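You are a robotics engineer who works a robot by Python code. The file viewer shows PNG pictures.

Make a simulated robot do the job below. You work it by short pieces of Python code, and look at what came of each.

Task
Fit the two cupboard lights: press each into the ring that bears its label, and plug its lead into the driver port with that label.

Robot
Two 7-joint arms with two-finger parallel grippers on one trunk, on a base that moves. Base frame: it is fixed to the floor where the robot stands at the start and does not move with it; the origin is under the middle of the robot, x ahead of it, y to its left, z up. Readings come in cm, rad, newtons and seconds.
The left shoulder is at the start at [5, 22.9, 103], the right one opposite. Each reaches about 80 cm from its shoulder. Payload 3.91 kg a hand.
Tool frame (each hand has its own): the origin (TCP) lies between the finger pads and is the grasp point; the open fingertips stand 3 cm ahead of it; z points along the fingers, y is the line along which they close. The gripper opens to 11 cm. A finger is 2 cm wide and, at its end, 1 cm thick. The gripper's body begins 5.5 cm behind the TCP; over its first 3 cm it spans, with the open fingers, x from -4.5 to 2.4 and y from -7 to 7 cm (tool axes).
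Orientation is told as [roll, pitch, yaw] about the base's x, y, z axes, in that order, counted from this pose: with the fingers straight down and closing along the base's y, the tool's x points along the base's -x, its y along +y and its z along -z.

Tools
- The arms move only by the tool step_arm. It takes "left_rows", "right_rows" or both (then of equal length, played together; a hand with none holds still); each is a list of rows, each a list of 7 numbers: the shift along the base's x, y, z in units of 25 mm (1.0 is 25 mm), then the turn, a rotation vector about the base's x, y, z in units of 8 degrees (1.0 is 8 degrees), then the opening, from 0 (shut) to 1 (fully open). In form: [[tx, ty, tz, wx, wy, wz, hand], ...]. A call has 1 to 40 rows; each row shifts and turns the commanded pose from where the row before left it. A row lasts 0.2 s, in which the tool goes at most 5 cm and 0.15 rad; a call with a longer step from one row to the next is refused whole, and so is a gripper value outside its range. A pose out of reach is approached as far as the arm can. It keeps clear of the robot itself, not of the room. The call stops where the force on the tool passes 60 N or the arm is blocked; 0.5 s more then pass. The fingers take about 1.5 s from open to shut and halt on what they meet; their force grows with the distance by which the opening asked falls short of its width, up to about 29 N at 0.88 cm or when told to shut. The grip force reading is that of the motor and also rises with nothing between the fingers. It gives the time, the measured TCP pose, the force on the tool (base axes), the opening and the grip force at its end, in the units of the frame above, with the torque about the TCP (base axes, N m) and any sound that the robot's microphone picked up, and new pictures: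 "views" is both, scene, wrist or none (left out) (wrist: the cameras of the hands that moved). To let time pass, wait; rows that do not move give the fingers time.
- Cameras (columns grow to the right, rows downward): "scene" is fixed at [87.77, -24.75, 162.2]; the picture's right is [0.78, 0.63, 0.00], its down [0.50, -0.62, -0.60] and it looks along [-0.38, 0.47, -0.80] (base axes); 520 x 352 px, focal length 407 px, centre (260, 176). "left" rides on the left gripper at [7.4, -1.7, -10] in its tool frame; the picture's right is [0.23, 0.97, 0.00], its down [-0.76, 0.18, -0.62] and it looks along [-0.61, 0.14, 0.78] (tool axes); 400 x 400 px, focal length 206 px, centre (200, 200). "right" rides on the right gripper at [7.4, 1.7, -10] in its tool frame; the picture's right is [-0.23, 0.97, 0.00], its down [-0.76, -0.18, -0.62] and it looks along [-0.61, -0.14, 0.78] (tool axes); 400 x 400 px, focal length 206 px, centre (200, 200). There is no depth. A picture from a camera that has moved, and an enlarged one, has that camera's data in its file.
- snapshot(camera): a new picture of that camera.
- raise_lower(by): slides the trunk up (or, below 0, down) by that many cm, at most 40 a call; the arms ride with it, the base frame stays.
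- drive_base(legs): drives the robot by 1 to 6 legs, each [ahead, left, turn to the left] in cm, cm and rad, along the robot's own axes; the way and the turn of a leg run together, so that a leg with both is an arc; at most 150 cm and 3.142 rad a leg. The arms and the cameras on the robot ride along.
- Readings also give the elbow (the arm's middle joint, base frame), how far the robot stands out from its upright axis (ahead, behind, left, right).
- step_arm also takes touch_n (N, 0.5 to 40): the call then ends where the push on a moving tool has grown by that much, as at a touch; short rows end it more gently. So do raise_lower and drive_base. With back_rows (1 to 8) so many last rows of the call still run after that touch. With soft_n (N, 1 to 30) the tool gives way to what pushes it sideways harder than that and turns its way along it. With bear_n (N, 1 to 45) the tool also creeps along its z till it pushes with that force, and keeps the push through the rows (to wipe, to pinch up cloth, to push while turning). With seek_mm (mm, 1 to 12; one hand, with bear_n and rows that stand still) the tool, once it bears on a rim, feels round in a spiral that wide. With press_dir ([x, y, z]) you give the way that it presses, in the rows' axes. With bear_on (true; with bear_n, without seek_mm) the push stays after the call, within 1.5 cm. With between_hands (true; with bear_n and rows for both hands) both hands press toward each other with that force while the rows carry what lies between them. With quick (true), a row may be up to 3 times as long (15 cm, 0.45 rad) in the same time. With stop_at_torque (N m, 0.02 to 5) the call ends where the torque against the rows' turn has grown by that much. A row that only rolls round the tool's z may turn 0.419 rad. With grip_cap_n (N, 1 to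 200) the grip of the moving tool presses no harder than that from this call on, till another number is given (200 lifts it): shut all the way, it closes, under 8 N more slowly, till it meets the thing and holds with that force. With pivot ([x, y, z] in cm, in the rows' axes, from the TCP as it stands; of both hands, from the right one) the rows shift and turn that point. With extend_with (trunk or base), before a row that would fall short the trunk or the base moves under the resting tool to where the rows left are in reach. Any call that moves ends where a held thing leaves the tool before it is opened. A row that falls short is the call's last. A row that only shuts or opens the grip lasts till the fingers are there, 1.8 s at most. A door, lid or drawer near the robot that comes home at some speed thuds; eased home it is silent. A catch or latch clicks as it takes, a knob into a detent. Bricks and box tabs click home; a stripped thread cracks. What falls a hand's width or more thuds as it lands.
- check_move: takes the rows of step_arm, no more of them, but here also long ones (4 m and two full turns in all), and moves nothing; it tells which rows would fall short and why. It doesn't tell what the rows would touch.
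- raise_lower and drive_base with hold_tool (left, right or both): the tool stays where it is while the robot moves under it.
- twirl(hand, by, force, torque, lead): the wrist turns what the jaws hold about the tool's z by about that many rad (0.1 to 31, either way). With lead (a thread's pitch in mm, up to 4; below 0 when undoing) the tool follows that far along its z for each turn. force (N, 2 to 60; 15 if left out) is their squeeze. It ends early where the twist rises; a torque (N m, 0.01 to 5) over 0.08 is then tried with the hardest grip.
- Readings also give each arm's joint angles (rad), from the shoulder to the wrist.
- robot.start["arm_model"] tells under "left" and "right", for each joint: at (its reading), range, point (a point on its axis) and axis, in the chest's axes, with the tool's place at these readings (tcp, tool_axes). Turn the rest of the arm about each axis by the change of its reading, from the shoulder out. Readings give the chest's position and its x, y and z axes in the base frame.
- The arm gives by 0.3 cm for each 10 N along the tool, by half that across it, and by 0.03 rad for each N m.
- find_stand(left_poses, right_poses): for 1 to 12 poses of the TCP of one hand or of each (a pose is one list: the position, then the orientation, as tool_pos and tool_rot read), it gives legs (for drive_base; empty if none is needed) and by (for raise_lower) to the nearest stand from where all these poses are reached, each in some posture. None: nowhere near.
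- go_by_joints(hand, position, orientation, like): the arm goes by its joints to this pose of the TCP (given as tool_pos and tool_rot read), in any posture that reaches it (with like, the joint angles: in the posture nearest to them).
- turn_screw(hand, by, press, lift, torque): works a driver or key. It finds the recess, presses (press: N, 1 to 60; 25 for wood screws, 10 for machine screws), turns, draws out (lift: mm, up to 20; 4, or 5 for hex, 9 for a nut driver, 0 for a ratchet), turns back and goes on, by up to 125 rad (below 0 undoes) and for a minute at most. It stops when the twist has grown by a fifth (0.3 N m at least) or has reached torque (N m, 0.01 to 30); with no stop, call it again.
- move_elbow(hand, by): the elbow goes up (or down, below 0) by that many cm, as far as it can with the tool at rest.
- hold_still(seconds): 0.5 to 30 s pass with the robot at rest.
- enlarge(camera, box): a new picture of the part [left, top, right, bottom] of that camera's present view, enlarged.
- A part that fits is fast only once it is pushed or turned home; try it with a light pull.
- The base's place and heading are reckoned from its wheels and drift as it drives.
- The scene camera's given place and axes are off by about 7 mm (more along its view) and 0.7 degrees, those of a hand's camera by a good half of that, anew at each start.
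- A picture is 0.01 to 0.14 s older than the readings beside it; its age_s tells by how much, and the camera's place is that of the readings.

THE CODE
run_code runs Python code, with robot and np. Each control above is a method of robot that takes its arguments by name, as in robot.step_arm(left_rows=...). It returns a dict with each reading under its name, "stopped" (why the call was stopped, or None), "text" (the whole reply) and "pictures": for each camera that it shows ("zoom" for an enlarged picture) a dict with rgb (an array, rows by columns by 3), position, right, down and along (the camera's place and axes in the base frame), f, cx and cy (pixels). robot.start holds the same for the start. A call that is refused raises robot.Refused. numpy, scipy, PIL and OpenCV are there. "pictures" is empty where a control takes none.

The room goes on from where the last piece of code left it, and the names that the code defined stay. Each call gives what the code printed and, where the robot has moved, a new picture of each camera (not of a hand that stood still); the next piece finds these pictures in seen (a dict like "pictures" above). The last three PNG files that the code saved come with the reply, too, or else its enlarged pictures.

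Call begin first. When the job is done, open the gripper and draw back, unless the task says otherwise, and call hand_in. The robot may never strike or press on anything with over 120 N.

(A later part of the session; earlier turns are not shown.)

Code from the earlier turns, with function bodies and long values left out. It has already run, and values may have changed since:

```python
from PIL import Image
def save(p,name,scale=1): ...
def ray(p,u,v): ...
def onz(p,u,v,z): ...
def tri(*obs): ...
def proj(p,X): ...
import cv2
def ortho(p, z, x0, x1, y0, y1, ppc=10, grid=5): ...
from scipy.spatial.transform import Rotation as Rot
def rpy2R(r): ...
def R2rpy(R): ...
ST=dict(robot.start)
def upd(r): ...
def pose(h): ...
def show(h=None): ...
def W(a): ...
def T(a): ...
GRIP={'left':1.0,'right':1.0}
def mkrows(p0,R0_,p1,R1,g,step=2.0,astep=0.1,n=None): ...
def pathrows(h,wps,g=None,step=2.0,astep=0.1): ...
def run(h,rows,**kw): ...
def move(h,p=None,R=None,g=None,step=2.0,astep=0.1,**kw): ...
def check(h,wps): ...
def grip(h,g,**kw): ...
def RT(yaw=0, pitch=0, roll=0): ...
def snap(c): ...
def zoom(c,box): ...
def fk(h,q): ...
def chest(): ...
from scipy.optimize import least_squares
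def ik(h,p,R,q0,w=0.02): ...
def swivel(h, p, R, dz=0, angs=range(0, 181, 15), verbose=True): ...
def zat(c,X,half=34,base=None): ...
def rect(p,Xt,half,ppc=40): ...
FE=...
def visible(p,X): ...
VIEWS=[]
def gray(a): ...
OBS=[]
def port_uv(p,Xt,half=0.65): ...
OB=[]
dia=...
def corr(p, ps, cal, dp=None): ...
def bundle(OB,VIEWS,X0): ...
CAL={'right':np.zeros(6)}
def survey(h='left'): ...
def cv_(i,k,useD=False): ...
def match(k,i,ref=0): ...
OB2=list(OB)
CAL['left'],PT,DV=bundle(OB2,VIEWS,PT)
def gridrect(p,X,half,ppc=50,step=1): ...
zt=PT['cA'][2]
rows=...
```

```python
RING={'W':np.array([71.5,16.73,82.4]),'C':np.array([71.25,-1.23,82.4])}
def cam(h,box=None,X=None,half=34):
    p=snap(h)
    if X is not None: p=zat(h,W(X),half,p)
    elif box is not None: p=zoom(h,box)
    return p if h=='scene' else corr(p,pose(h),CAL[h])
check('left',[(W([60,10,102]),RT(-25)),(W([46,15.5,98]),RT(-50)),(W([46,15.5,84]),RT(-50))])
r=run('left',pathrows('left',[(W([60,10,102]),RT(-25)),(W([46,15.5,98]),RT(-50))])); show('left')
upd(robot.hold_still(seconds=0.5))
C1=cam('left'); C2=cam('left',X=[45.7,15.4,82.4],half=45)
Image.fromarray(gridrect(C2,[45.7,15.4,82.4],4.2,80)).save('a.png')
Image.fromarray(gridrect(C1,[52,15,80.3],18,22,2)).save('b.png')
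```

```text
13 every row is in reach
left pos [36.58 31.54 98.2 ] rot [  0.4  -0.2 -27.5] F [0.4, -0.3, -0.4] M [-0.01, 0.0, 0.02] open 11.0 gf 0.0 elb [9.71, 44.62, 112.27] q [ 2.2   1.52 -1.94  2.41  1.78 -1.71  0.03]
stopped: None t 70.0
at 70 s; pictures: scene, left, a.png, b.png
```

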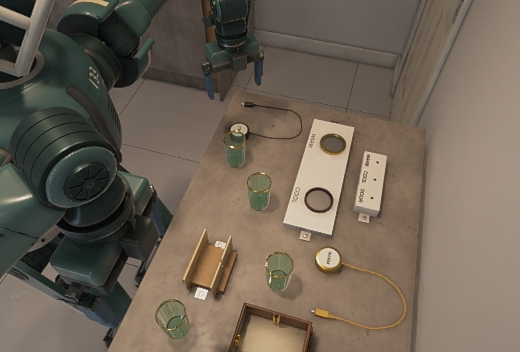

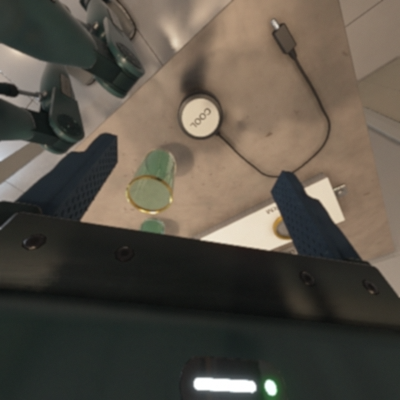

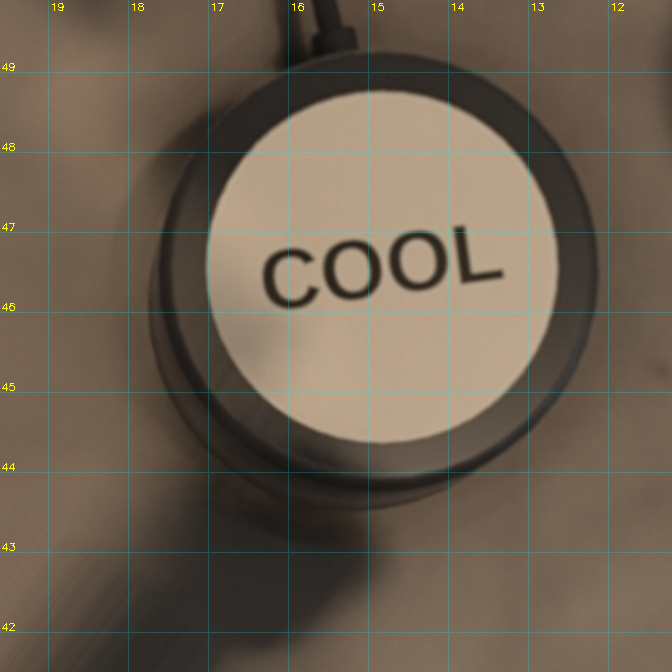

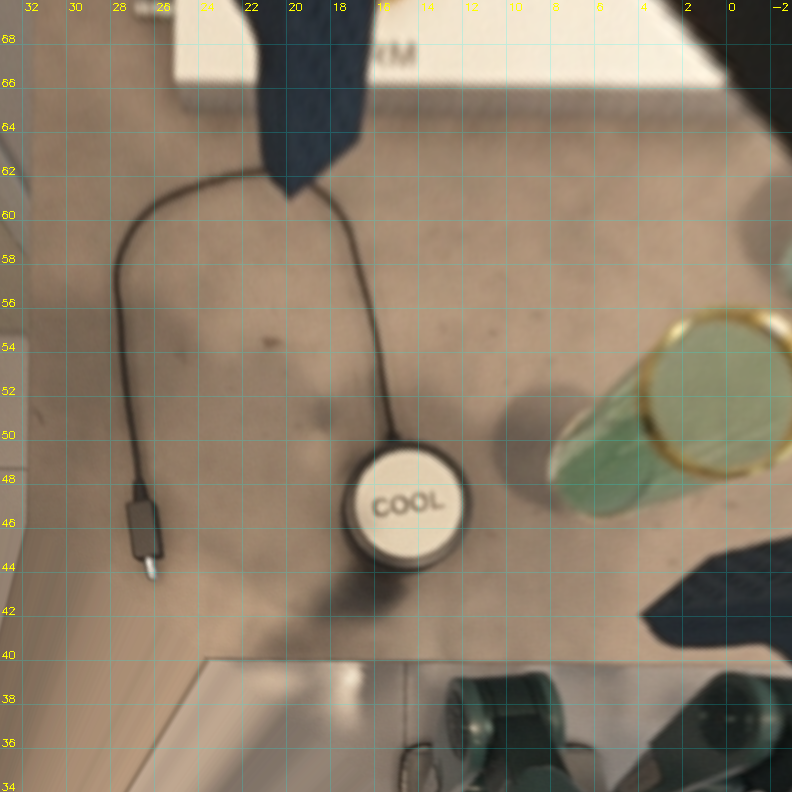

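```python
CP=np.array([46.57,14.83,84.1])
grip('left',0.7)
r=move('left',W([CP[0],CP[1],94]),RT(-35)); 
r=move('left',W([CP[0],CP[1],87]),RT(-35),step=1.0,touch_n=5); show('left')
upd(robot.hold_still(seconds=0.5))
C1=cam('left'); save(C1,'a.png',2)
Image.fromarray(gridrect(cam('left',X=[46.6,14.8,82.4],half=70),[46.57,14.83,82.4],4.2,80)).save('b.png')
save(zoom('scene',[190,60,310,180]),'c.png',2)
print(T(pose('left')[0]))
```

```text
left pos [37.36 31.32 86.97] rot [ -0.1  -0.2 -12.6] F [0.7, -0.1, 0.4] M [0.01, 0.02, 0.04] open 7.7 gf 0.0 elb [10.83, 44.78, 111.4] q [ 1.89  1.48 -2.12  2.4   1.42 -1.4   0.32]
stopped: None t 75.4
[46.47 14.71 86.99]
at 76 s; pictures: scene, left, a.png, b.png, c.png
```

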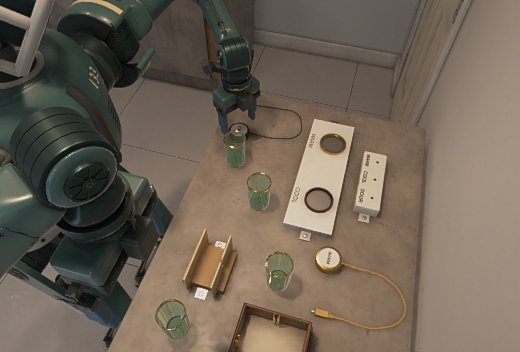

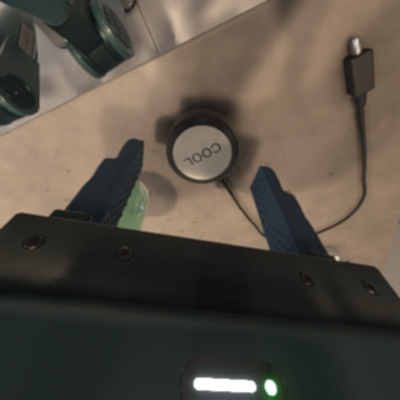

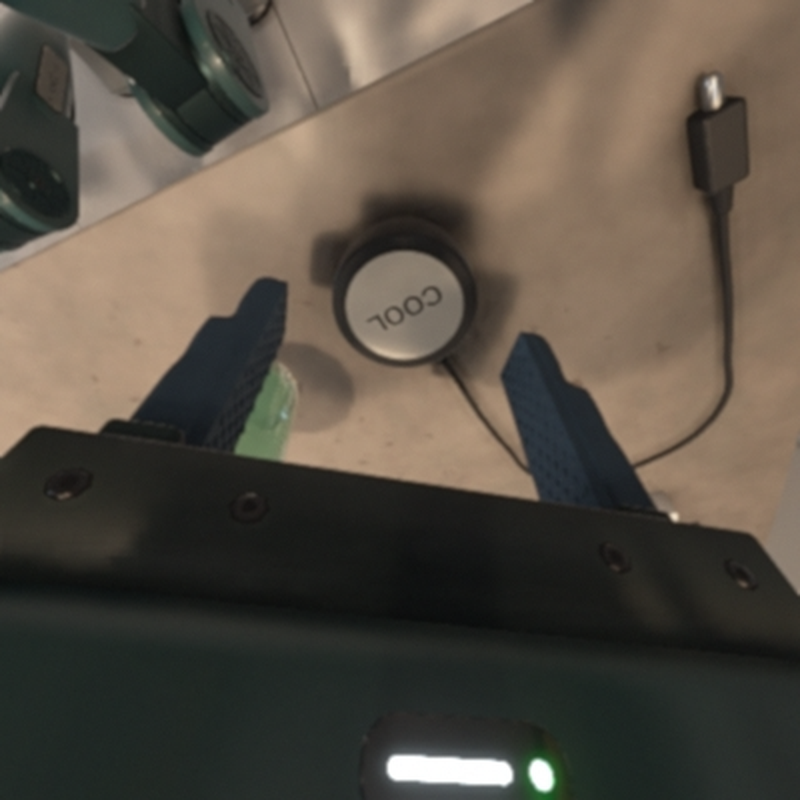

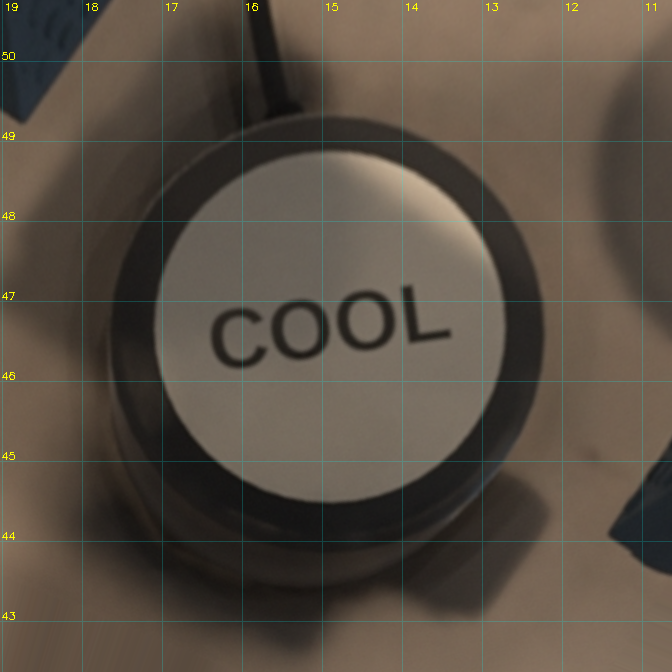

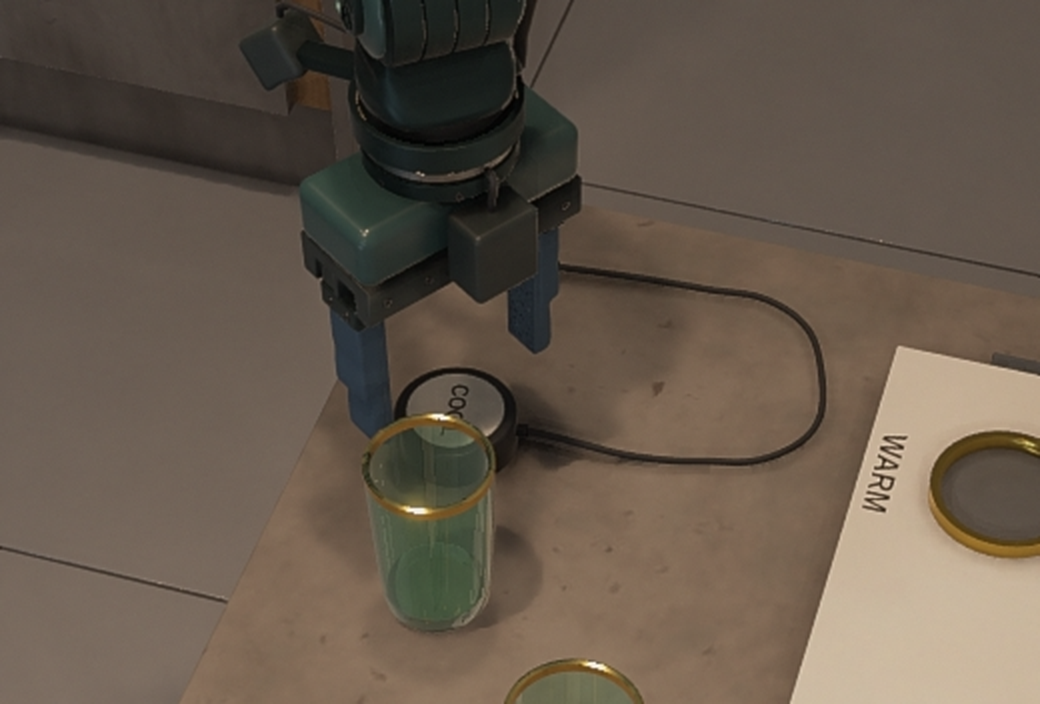

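```python
def planerect(p,O,eu,ev,u0,u1,v0,v1,ppc=60,step=1):
    # picture: columns along eu, rows along ev
    nu=int((u1-u0)*ppc);nv=int((v1-v0)*ppc); r_,c_=np.mgrid[0:nv,0:nu]
    X=np.array(O)+(u0+(c_[...,None]+.5)/ppc)*np.array(eu)+(v0+(r_[...,None]+.5)/ppc)*np.array(ev)-p['position']
    zz=X@p['along']; u=p['cx']+p['f']*(X@p['right'])/zz; v=p['cy']+p['f']*(X@p['down'])/zz
    im=cv2.remap(p['rgb'],(u-.5).astype(np.float32),(v-.5).astype(np.float32),cv2.INTER_CUBIC).copy(); ov=im.copy()
    if step:
        us=np.arange(np.ceil(u0/step)*step,u1,step); vs=np.arange(np.ceil(v0/step)*step,v1,step)
        for a in us: cv2.line(ov,(int((a-u0)*ppc),0),(int((a-u0)*ppc),nv),(0,255,255),1)
        for b in vs: cv2.line(ov,(0,int((b-v0)*ppc)),(nu,int((b-v0)*ppc)),(0,255,255),1)
        im=cv2.addWeighted(im,0.8,ov,0.2,0)
        for a in us: cv2.putText(im,f'{a:g}',(int((a-u0)*ppc)+2,10),0,0.35,(255,255,0),1)
        for b in vs: cv2.putText(im,f'{b:g}',(1,int((b-v0)*ppc)-2),0,0.35,(255,255,0),1)
    return im
t,R=pose('left')
a=planerect(cam('left',box=[235,150,335,250]),t+R[:,1]*3.85,R[:,0],R[:,2],-2.5,2.5,-3,4,90)
b=planerect(cam('left',box=[80,125,180,225]),t-R[:,1]*3.85,R[:,0],R[:,2],-2.5,2.5,-3,4,90)
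Image.fromarray(np.hstack([a,b])).save('a.png')
```

```text
at 76 s; pictures: a.png
```

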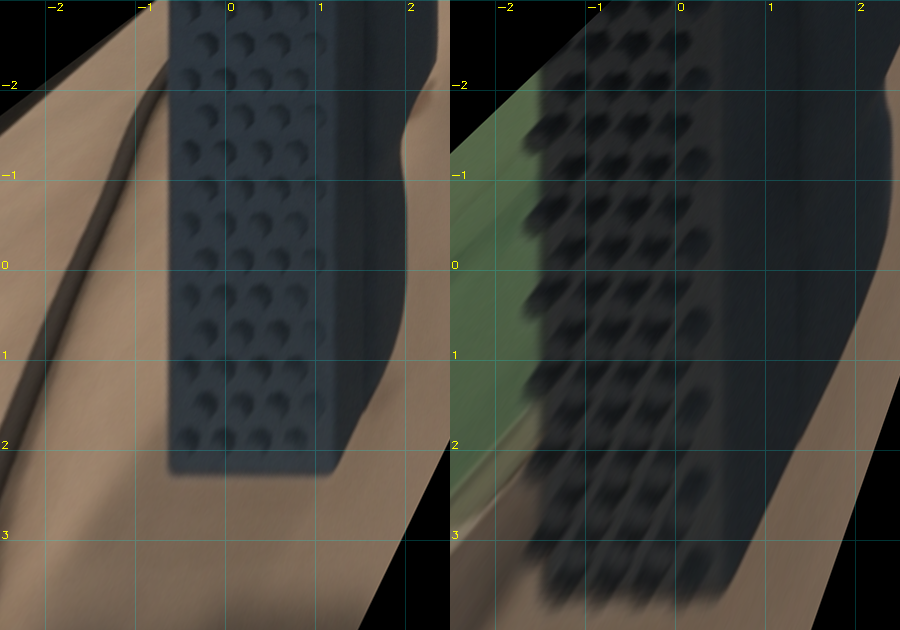

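```python
r=move('left',W([46.66,14.88,84.1]),RT(-35),step=0.6,touch_n=4); show('left')
if not r['stopped']:
    r=grip('left',0.0); upd(robot.hold_still(seconds=0.5)); show('left')
print(T(pose('left')[0]))
save(zoom('scene',[190,70,310,190]),'c.png',2)
```

```text
left pos [37.38 31.76 84.05] rot [ -0.2  -0.2 -12.7] F [0.3, 0.3, -0.3] M [0.02, 0.01, 0.01] open 7.7 gf 0.0 elb [11.63, 44.96, 111.23] q [ 1.81  1.46 -2.15  2.37  1.34 -1.31  0.32]
stopped: None t 77.5
left pos [37.37 31.76 84.03] rot [  0.    0.2 -12.6] F [0.0, -0.6, 0.7] M [0.0, 0.03, 0.02] open 5.33 gf 28.3 elb [11.61, 44.63, 111.32] q [ 1.81  1.46 -2.15  2.37  1.34 -1.32  0.32]
stopped: None t 79.3
[46.65 15.12 84.03]
at 79 s; pictures: scene, left, c.png
```

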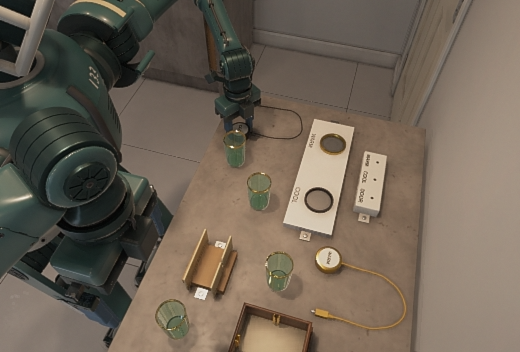

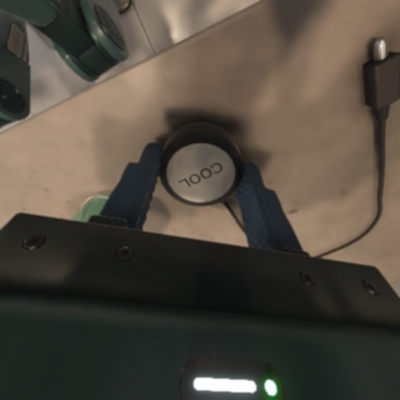

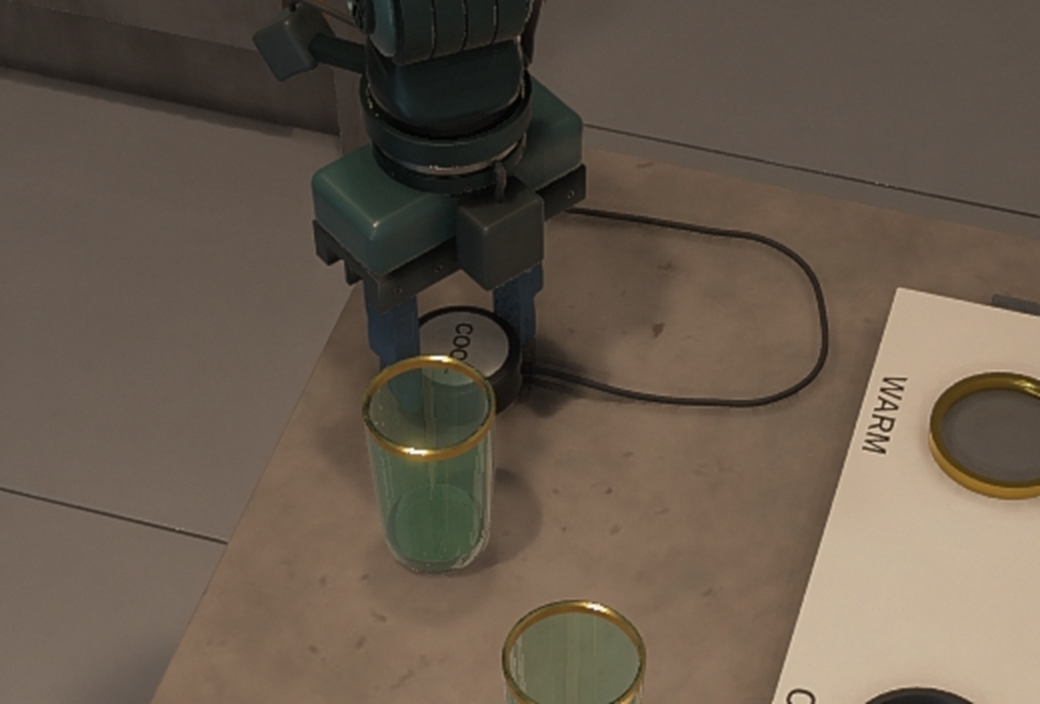

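```python
def disc(p,Xt,half=3.0,ppc=80,rad=2.2):
    # centre and diameter of the pale lens, on the level plane through Xt
    X=np.array(Xt,float); im=gray(rect(p,X,half,ppc)); im=cv2.GaussianBlur(im,(0,0),1.2); n=im.shape[0]; c=np.array([n/2,n/2])
    from scipy.ndimage import map_coordinates
    for it,wd in enumerate((0.45,0.2,0.12)):
        pts=[]
        for an in np.radians(np.arange(0,360,4)):
            rs=np.arange((rad-wd)*ppc,(rad+wd)*ppc,0.5); d=np.array([np.cos(an),np.sin(an)])
            pr=map_coordinates(im,(c[:,None]+d[:,None]*rs)-0.5,order=1,mode='nearest'); g=-np.gradient(pr); j=g.argmax()
            if g[j]>0.6: pts.append(c+d*rs[j])
        pts=np.array(pts)
        s=least_squares(lambda x:np.linalg.norm(pts-x[:2],axis=1)-x[2],[*c,rad*ppc],loss='cauchy',f_scale=1.0)
        c=s.x[:2]; rad=s.x[2]/ppc
    return X+np.array([half-c[0]/ppc,half-c[1]/ppc,0]),2*rad,float(np.median(abs(s.fun))/ppc)
t,R=pose('left')
Xc,dia,e=disc(cam('left',X=[46.6,14.9,82.4],half=55),[46.6,14.9,82.4]); print(Xc,round(dia,3),e)
print('warm',[disc(cv_(i,'wp',True),[75.95,-15.05,82.4]) for i in (8,10)])
OFFC=R.T@(W(Xc)-t); print('puck top in tool',OFFC)
r=move('left',W([46.8,15.5,90]),RT(-35),step=1.0)
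r=run('left',pathrows('left',[(W([48,16,94]),RT(-35)),(W([59,13,94]),RT(25))],step=1.2,astep=0.08)); show('left')
```

```text
[46.64 15.17 82.4 ] 4.362 0.004277190316059887
warm [(array([ 75.96, -15.03,  82.4 ]), np.float64(4.4008194702842784), 0.003846173070702186), (array([ 75.95, -15.09,  82.4 ]), np.float64(4.382606559302263), 0.0012651297602593204)]
puck top in tool [0.03 0.03 1.63]
left pos [49.75 34.36 93.98] rot [-0.2 -0.2 47.6] F [-0.2, 0.3, -1.5] M [0.01, 0.0, -0.03] open 5.34 gf 29.3 elb [21.68, 44.95, 115.67] q [ 1.94  1.11 -1.94  1.97  1.7  -1.47  1.26]
stopped: None t 84.9
at 85 s; pictures: scene, left, 166_zoom.png
```

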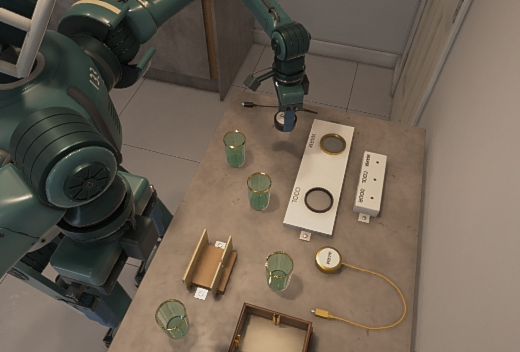

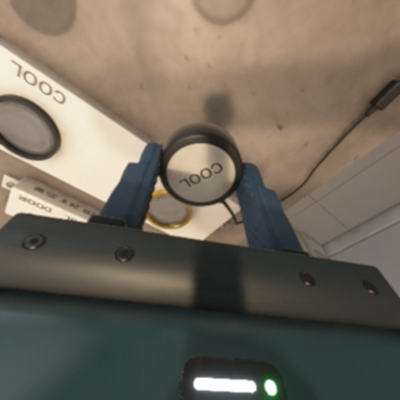

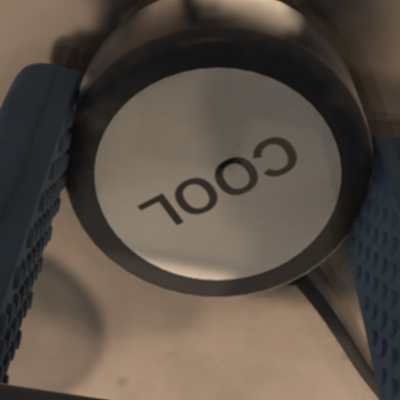

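```python
r=run('left',pathrows('left',[(W([66,5,93]),RT(60)),(W([71.25,-1.23,91]),RT(65)),(W([71.25,-1.23,89]),RT(65))],step=0.8,astep=0.08)); upd(robot.hold_still(seconds=0.5)); show('left')
t,R=pose('left'); print(T(t))
pz=cam('left',box=[135,65,265,215]); save(pz,'a.png',2)
Xc,dia,e=disc(pz,T(t+R@OFFC)); print('puck',Xc,dia,e,R.T@(W(Xc)-t))
Image.fromarray(gridrect(pz,RING['C'],4.2,80)).save('b.png')
save(zoom('scene',[220,80,400,240]),'c.png',2)
```

```text
left pos [66.29 26.07 89.04] rot [ 0.1  0.1 87.1] F [0.2, -0.2, -0.4] M [0.03, -0.03, 0.01] open 5.34 gf 29.1 elb [39.16, 37.15, 114.74] q [ 1.73  0.49 -1.93  1.39  1.77 -1.33  1.98]
stopped: None t 91.4
[71.22 -1.16 89.04]
puck [71.24 -1.1  87.41] 4.351884025058723 0.0012780991331652557 [-0.06  0.    1.63]
at 91 s; pictures: scene, left, a.png, b.png, c.png
```

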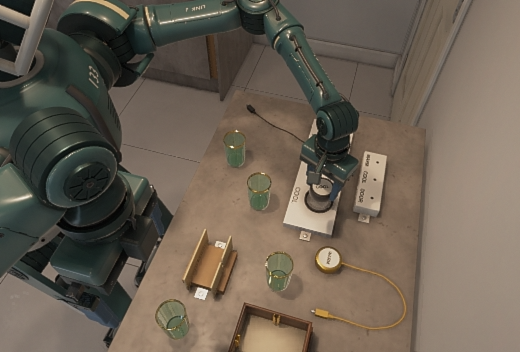

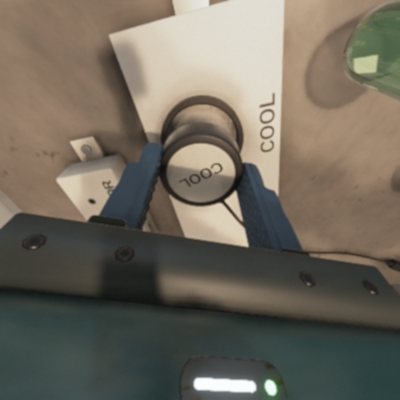

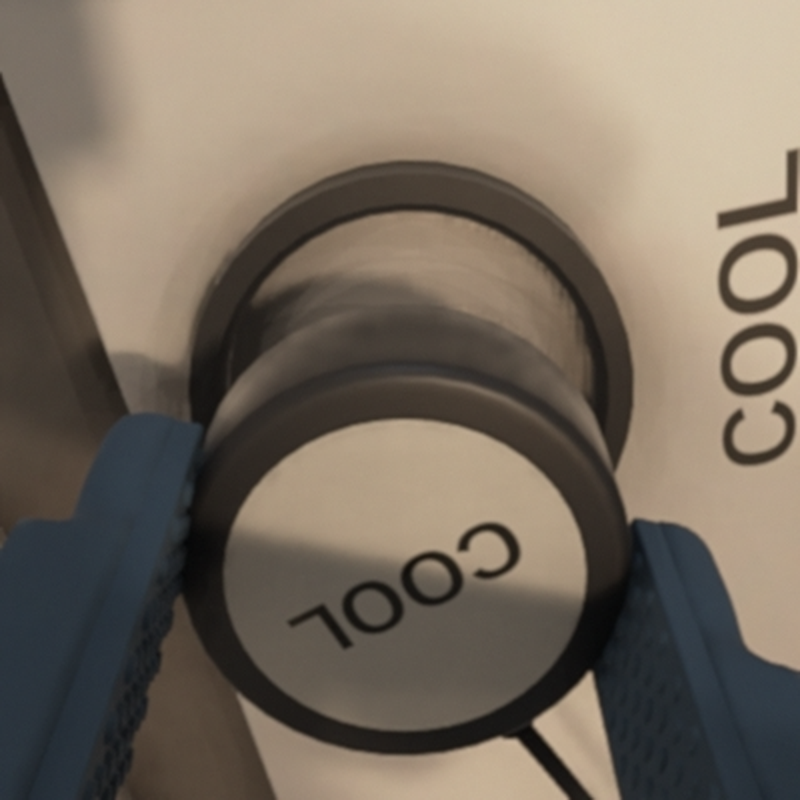

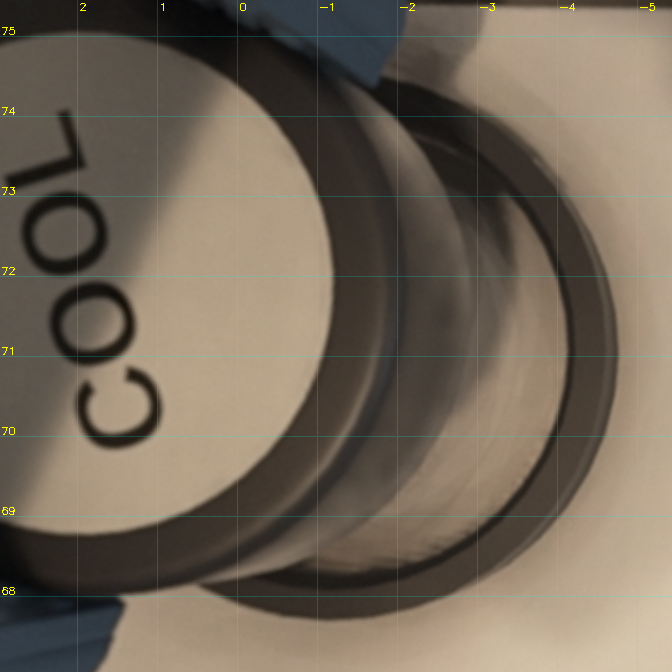

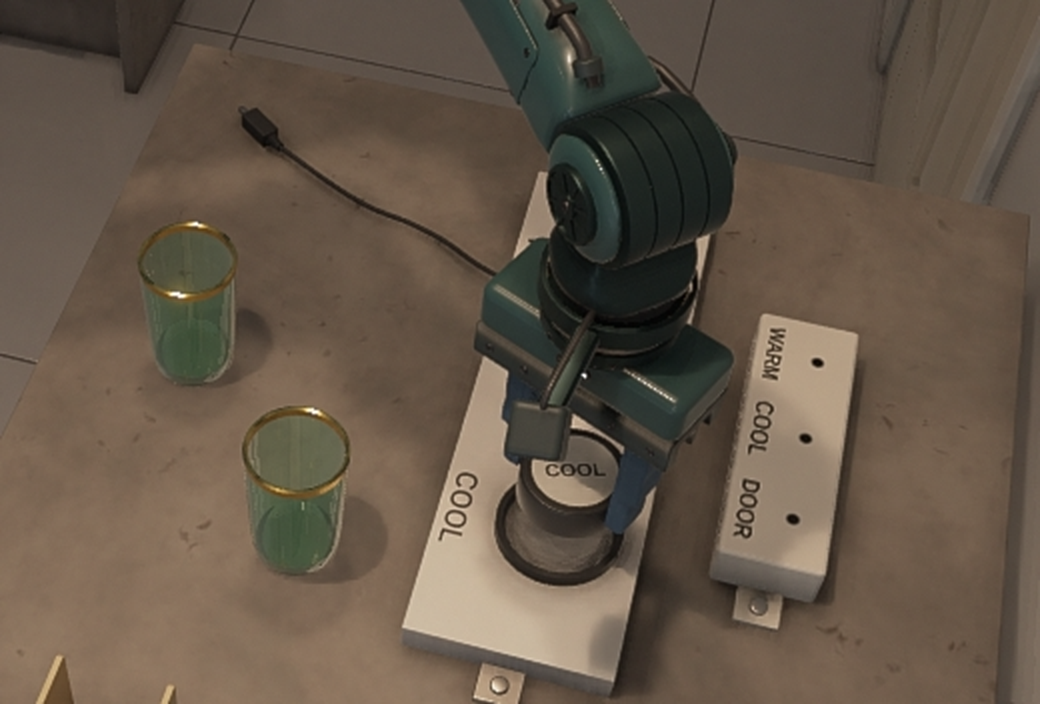

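```python
def rel(h,d,n=1,w=(0,0,0),g=None,**kw):
    d=W(d); w=W(w); g=GRIP[h] if g is None else g
    return run(h,[[*map(float,d/n/2.5),*map(float,w/n/8),float(g)]]*n,**kw)
r=rel('left',[-0.03,-0.04,-2.0],4)
r=rel('left',[0,0,-1.4],14,touch_n=5); print(r['text']); print(T(pose('left')[0]))
save(cam('left',box=[135,85,265,215]),'a.png',2)
```

```text
STOP stopped in row 10 (left hand): the force on the tool changed by as much as was asked; the commanded pose now lies on the row's line, as far along as the tool got
clock: 95.0
left_tool_pos: [66.33, 25.87, 86.36]
left_tool_rot: [0.003, 0.005, 1.516]
left_force: [0.0, -1.7, -0.3]
left_moment: [-0.08, 0.03, -0.03]
left_opening: 5.34
left_gripper_force: 28.8
left_joint angles: [1.681, 0.483, -1.934, 1.381, 1.737, -1.285, 1.979]
left_elbow: [39.78, 37.4, 113.66]
right_tool_pos: [63.48, -17.32, 118.01]
right_tool_rot: [0.0, -0.001, 0.39]
right_force: [0.0, 0.3, 0.2]
right_moment: [0.02, 0.02, -0.04]
right_opening: 11.01
right_gripper_force: 0.0
right_joint angles: [2.361, 0.942, -1.656, 1.88, -0.934, 1.941, -2.101]
right_elbow: [58.3, -44.44, 125.14]
left joints allow a turn about the tool's z of: [4.887, -1.047]
trunk travel left (down, up): [-33.1, 17.2]
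robot x, y, heading: [22.67, -8.07, 0.39]
stands out: [59.7, 29.5, 42.8, 53.2]
chest position: [22.57, -8.4, 111.0]
chest axes: [[0.9241, 0.3822, 0.0002], [-0.3822, 0.9241, 0.0002], [-0.0001, -0.0003, 1.0]]
stopped in row 10 (left hand): the force on the tool changed by as much as was asked; the commanded pose now lies on the row's line, as far along as the tool got
[71.18 -1.36 86.36]
at 95 s; pictures: scene, left, a.png
```

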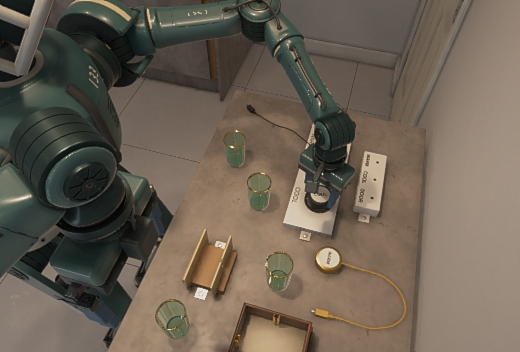

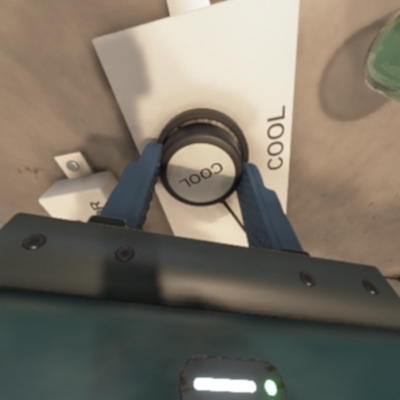

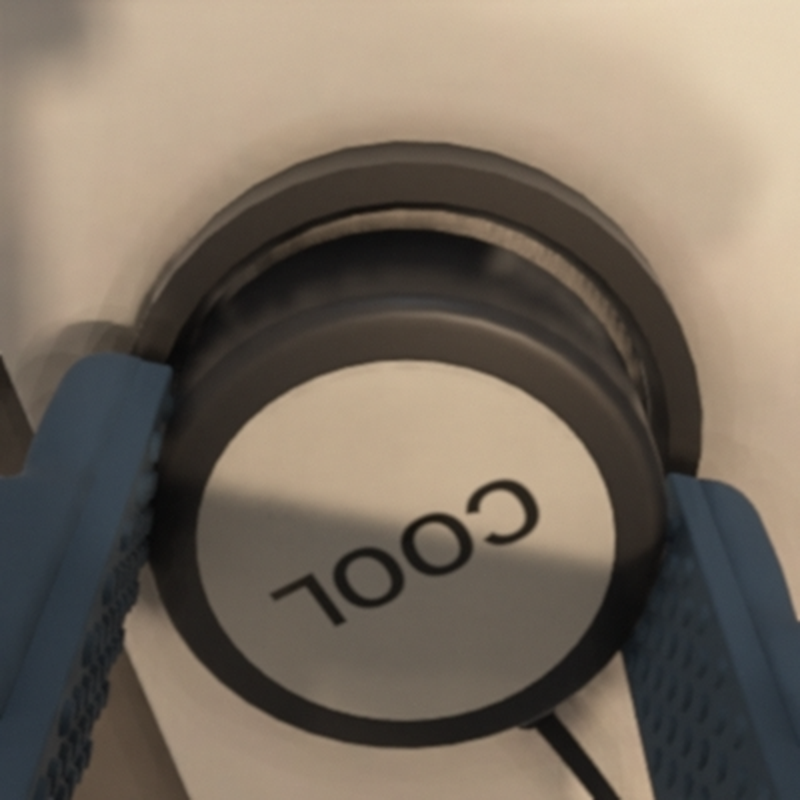

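```python
r=upd(robot.hold_still(seconds=1.0)); print(ST['left_force'],ST['left_moment'])
t,R=pose('left'); print(T(t))
pz=cam('left',box=[135,85,265,215])
Xc,dia,e=disc(pz,T(t+R@OFFC)); print('puck',Xc,dia,e,R.T@(W(Xc)-t))
def drawc(im,p,Xt,rad,col,s=2):
    for an in np.radians(np.arange(0,360,3)):
        u,v=proj(p,W(np.array(Xt)+rad*np.array([np.cos(an),np.sin(an),0])))*s
        cv2.circle(im,(int(u),int(v)),1,col,-1)
def big(p,s=2): return cv2.resize(p['rgb'],None,fx=s,fy=s,interpolation=cv2.INTER_CUBIC)
im=big(pz); drawc(im,pz,[Xc[0],Xc[1],82.4],3.48,(255,0,0)); drawc(im,pz,[Xc[0],Xc[1],Xc[2]-2.4],2.72,(0,255,0)); drawc(im,pz,[Xc[0],Xc[1],81.8],3.48,(0,0,255))
Image.fromarray(im).save('a.png')
Image.fromarray(gridrect(pz,RING['C'],4.2,80)).save('b.png')
```

```text
[-0.7, -1.8, 0.6] [-0.08, 0.0, 0.04]
[71.19 -1.35 86.38]
puck [71.24 -1.4  84.75] 4.312867225754649 0.0011165283178598885 [ 0.01 -0.08  1.63]
at 96 s; pictures: scene, a.png, b.png
```

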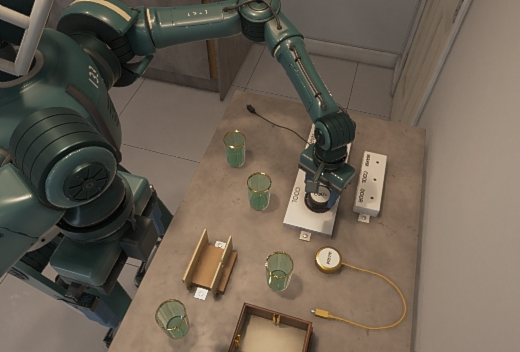

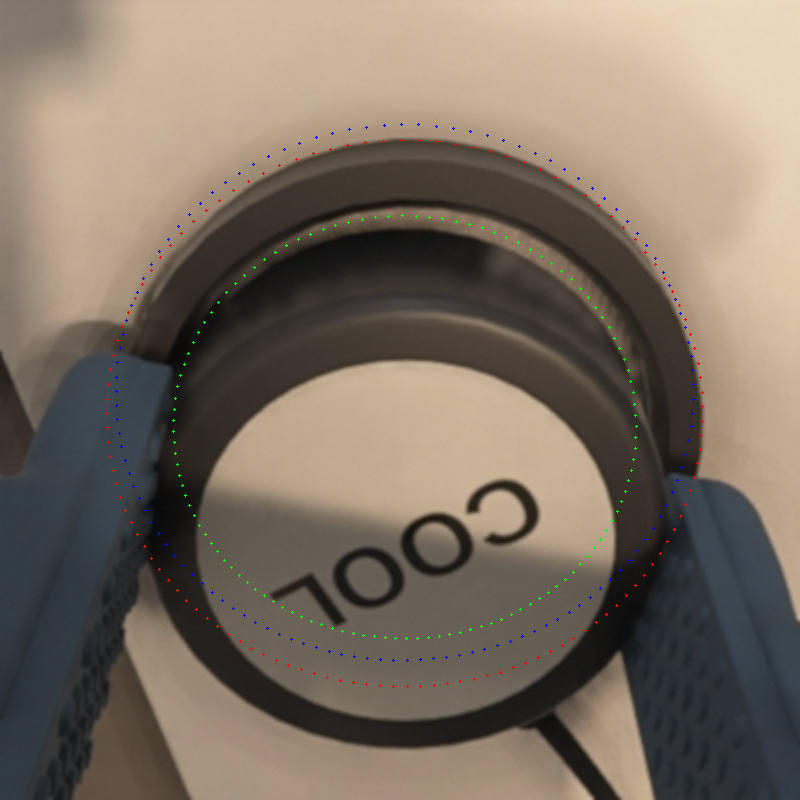

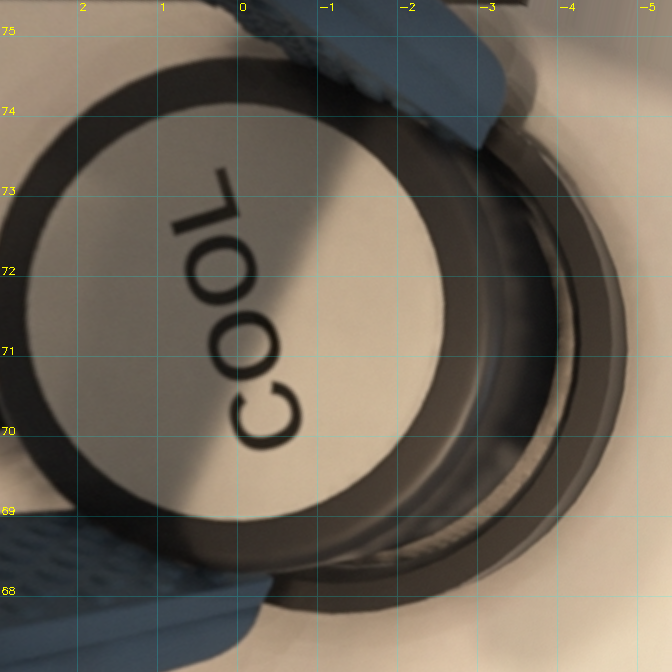

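```python
p_=snap('left'); t,R=pose('left'); print('camcheck',R.T@(p_['position']-t))
r=upd(robot.step_arm(left_rows=[[0,0,0,0,0,0,0.0]]*10,bear_n=20,seek_mm=3)); print(r['text']); print(T(pose('left')[0]))
save(cam('left',box=[135,85,265,215]),'a.png',2)
save(zoom('scene',[290,165,350,225]),'c.png',2)
```

```text
camcheck [  7.32  -1.79 -10.02]
clock: 98.3
left_tool_pos: [66.23, 25.79, 86.07]
left_tool_rot: [0.003, 0.003, 1.523]
left_force: [-3.3, -2.5, 2.0]
left_mean force: [-2.17, -2.35, 8.33]
left_moment: [-0.04, -0.03, -0.03]
left_opening: 5.34
left_gripper_force: 29.2
left_joint angles: [1.672, 0.482, -1.927, 1.381, 1.728, -1.288, 1.99]
left_elbow: [39.67, 36.84, 113.29]
right_tool_pos: [63.4, -17.32, 118.08]
right_tool_rot: [0.0, -0.001, 0.39]
right_force: [0.2, -0.7, 0.2]
right_mean force: [0.13, -0.24, 0.0]
right_moment: [0.0, 0.0, -0.04]
right_opening: 11.01
right_gripper_force: 0.1
right_joint angles: [2.361, 0.942, -1.656, 1.88, -0.934, 1.941, -2.101]
right_elbow: [58.3, -44.44, 125.14]
left joints allow a turn about the tool's z of: [4.887, -1.047]
the left tool went since the first touch: [-0.04, -0.12, -0.24]
trunk travel left (down, up): [-33.1, 17.2]
robot x, y, heading: [22.67, -8.07, 0.39]
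stands out: [59.6, 29.5, 42.8, 53.2]
chest position: [22.54, -8.42, 110.98]
chest axes: [[0.9241, 0.3822, 0.0006], [-0.3822, 0.9241, 0.0002], [-0.0005, -0.0004, 1.0]]
heard: snap
stopped in row 10 (left hand): it sank and bears again, or is held from two sides; the commanded pose is now the measured one
[71.06 -1.39 86.07]
at 98 s; pictures: scene, a.png, c.png
```

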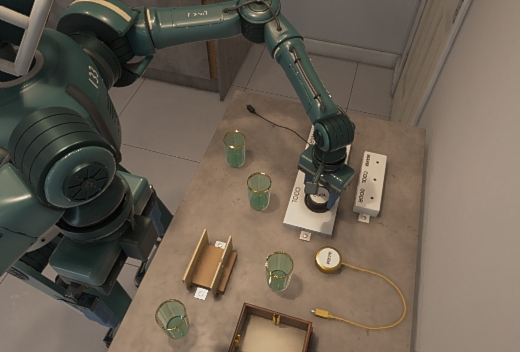

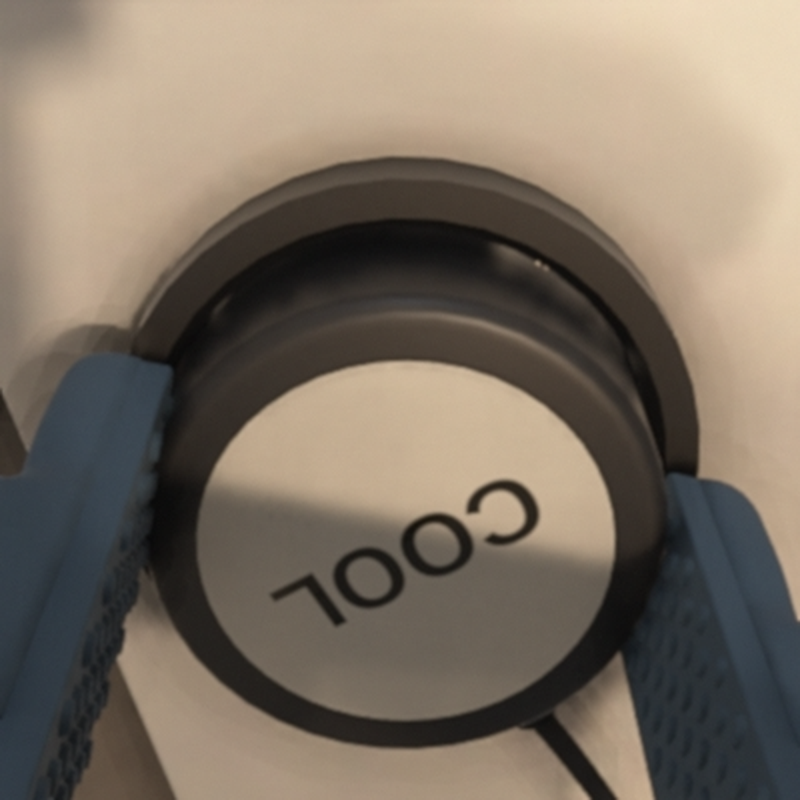

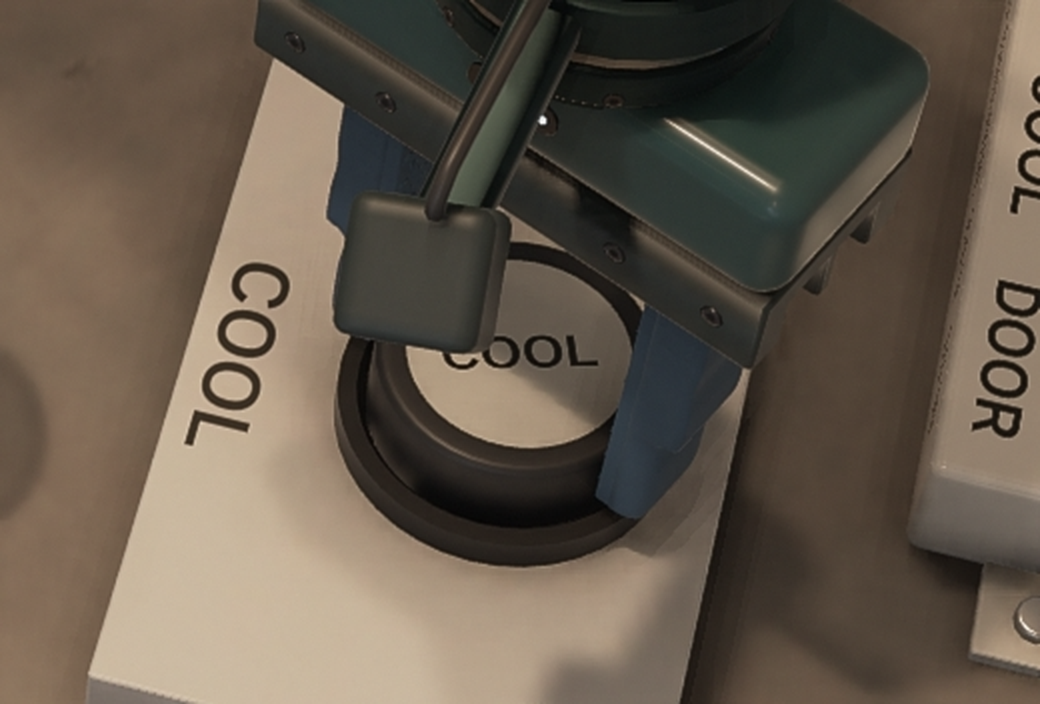

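```python
def hold(h='left',s=0.6,tag=''):
    r=upd(robot.hold_still(seconds=s)); ks=[k for k in r if 'heard' in k]
    print(tag,'T',T(pose(h)[0]),'F',T(r.get(h+'_mean force',r[h+'_force'])),'M',T(r[h+'_moment']),'open',r[h+'_opening'],[r[k] for k in ks]); return r
def heard(r):
    for l in r['text'].split('\n'):
        if l.startswith('heard') or 'went since' in l: print('   ',l)
hold(tag='start')
for i in range(3):
    r=rel('left',[0,0,-0.2],2); heard(r); r=hold(tag='press'); heard(r)
    if r['left_force'][2]>22: break
r=rel('left',[0,0,0.2*(i+1)],3); hold(tag='relax')
r=rel('left',[0,0,0.2],2); heard(r); hold(tag='pull')
```

```text
start T [71.06 -1.39 86.07] F [-3.1  -0.72  1.85] M [-0.02 -0.    0.03] open 5.34 []
press T [71.06 -1.39 86.07] F [-1.74  0.03  5.45] M [-0.03  0.03 -0.05] open 5.34 []
press T [71.06 -1.39 86.06] F [-2.28  0.95  9.09] M [ 0.03  0.06 -0.04] open 5.34 []
press T [71.06 -1.39 86.06] F [-2.07  0.54 10.79] M [ 0.01  0.06 -0.03] open 5.34 []
relax T [71.06 -1.39 86.06] F [-3.59 -0.09  1.63] M [-0.06 -0.04  0.02] open 5.34 []
pull T [71.06 -1.39 86.06] F [-3.32 -1.3  -1.69] M [-0.08 -0.04  0.  ] open 5.34 []
at 105 s; pictures: scene
```

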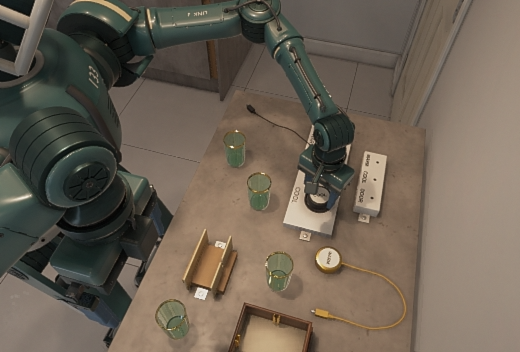

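```python
r=rel('left',[0,0,0.2],2); heard(r); hold(tag='pull')
r=rel('left',[0,0,-0.4],2); heard(r)
r=upd(robot.step_arm(left_rows=[[0,0,0,0,0,0,0.0]]*12,bear_n=22)); heard(r); print(r['stopped'],r['left_mean force'],T(pose('left')[0]))
hold(tag='after')
```

```text
heard: pop
pull T [71.17 -1.41 86.43] F [ 0.08  0.3  -0.71] M [ 0.02 -0.04  0.  ] open 5.34 []
None [-4.13, 0.82, 19.46] [71.14 -1.37 86.06]
after T [71.14 -1.37 86.06] F [-2.68  0.87 19.87] M [0.07 0.17 0.02] open 5.34 []
at 110 s; pictures: scene
```

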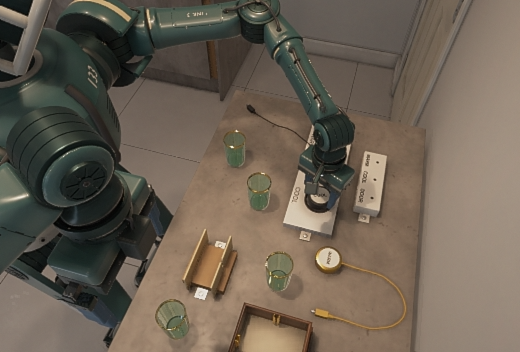

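```python
print(r['text'][-400:])
for i in range(16):
    F=T(ST.get('left_mean force',ST['left_force']))
    dz=0.25 if F[2]>8 else (0.12 if F[2]>2.5 else 0.05)
    dxy=np.clip(F[:2]*0.012,-0.04,0.04)
    r=rel('left',[dxy[0],dxy[1],dz],1); heard(r); r=hold(tag=str(i),s=0.8); heard(r)
    if r['left_mean force'][2]<-2.0 or pose('left')[0][2]>86.25: break
```

```text
361, 0.942, -1.656, 1.881, -0.935, 1.941, -2.101]
right_elbow: [58.3, -44.44, 125.14]
left joints allow a turn about the tool's z of: [4.887, -1.047]
trunk travel left (down, up): [-33.1, 17.2]
robot x, y, heading: [22.67, -8.07, 0.39]
stands out: [59.6, 29.5, 42.8, 53.2]
chest position: [22.52, -8.57, 111.1]
chest axes: [[0.9241, 0.3822, 0.002], [-0.3822, 0.9241, 0.0004], [-0.0016, -0.0011, 1.0]]
0 T [71.13 -1.38 86.06] F [-0.03  0.55 16.18] M [0.04 0.07 0.02] open 5.34 []
1 T [71.12 -1.36 86.06] F [ 1.29 -1.16 12.05] M [ 0.05  0.04 -0.02] open 5.34 []
2 T [71.12 -1.36 86.06] F [ 1.18 -0.37  8.84] M [0.04 0.03 0.  ] open 5.34 []
3 T [71.12 -1.35 86.07] F [-0.15 -0.98  5.48] M [-0.02 -0.01  0.02] open 5.34 []
4 T [71.1  -1.31 86.07] F [ 0.59 -1.32  2.43] M [ 0.01 -0.05 -0.01] open 5.34 []
5 T [71.07 -1.37 86.08] F [ 1.42 -0.27  2.1 ] M [-0.07 -0.07 -0.03] open 5.34 []
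6 T [71.08 -1.37 86.09] F [ 0.46 -0.88  0.36] M [-0.   -0.01  0.  ] open 5.34 []
7 T [71.17 -1.47 86.07] F [ 0.23 -0.04 -0.58] M [ 0.05 -0.   -0.01] open 5.34 []
8 T [71.07 -1.44 86.17] F [-0.33  0.11 -0.57] M [ 0.05 -0.01  0.03] open 5.34 []
9 T [71.12 -1.4  86.23] F [-1.27  0.06 -0.34] M [ 0.03  0.07 -0.02] open 5.34 []
10 T [71.15 -1.34 86.37] F [-0.3  -0.09 -0.38] M [-0.01 -0.01 -0.01] open 5.34 []
at 124 s; pictures: scene
```

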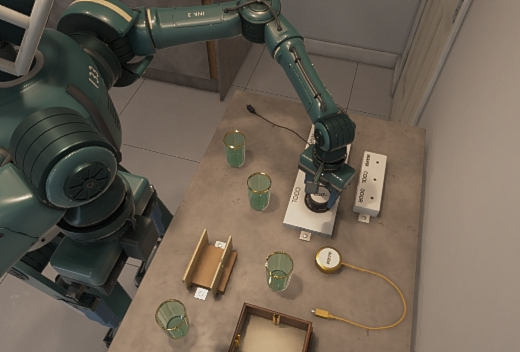

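```python
r=rel('left',[0,0,2.5],5); heard(r); hold(tag='up',s=1.0)
r=rel('left',[0,0,-2.0],5); heard(r); hold(tag='down')
r=rel('left',[0,0,-1.1],14,touch_n=10); heard(r); print(T(pose('left')[0]),ST['left_force']); r=hold(tag='touch'); heard(r)
```

```text
up T [71.1 -1.5 88.7] F [-0.02 -0.05 -0.26] M [-0.01  0.03  0.01] open 5.34 []
down T [71.09 -1.27 86.94] F [ 0.16 -0.24 -0.58] M [0.   0.   0.01] open 5.34 []
STOP stopped in row 14 (left hand): the force on the tool changed by as much as was asked; the commanded pose now lies on the row's line, as far along as the tool got
    heard: snap
[71.18 -1.4  86.06] [-3.4, -0.3, 1.9]
touch T [71.18 -1.4  86.06] F [-4.4   1.3   1.08] M [-0.02  0.02  0.01] open 5.34 []
at 132 s; pictures: scene
```

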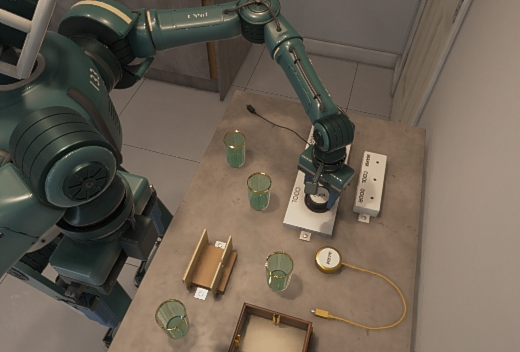

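```python
r=rel('left',[-0.06,0.02,-0.6],4); heard(r); r=hold(tag='press'); heard(r)
r=rel('left',[0,0,0.45],3); heard(r); r=hold(tag='ease'); heard(r)
r=grip('left',0.68); heard(r); r=hold(tag='open'); heard(r)
r=rel('left',[0,0,10],10); heard(r); hold(tag='up')
pz=cam('left',X=[71.2,-1.2,84.3],half=55); print(disc(pz,[71.2,-1.2,84.4]))
save(pz,'a.png',2)
save(zoom('scene',[220,80,400,240]),'c.png',2)
```

```text
press T [71.17 -1.4  86.06] F [-2.73  1.9  13.62] M [0.02 0.1  0.02] open 5.34 []
ease T [71.17 -1.4  86.06] F [0.87 0.2  3.87] M [-0.   -0.03 -0.05] open 5.34 []
open T [71.18 -1.4  86.07] F [-0.06 -0.15  0.19] M [ 0.   -0.02  0.01] open 7.56 []
up T [71.23 -1.19 95.81] F [-0.24 -0.33 -0.31] M [-0.01  0.02  0.  ] open 7.56 []
(array([71.08, -1.33, 84.4 ]), np.float64(4.38895024484835), 0.0017038284628796418)
at 140 s; pictures: scene, left, a.png, c.png
```

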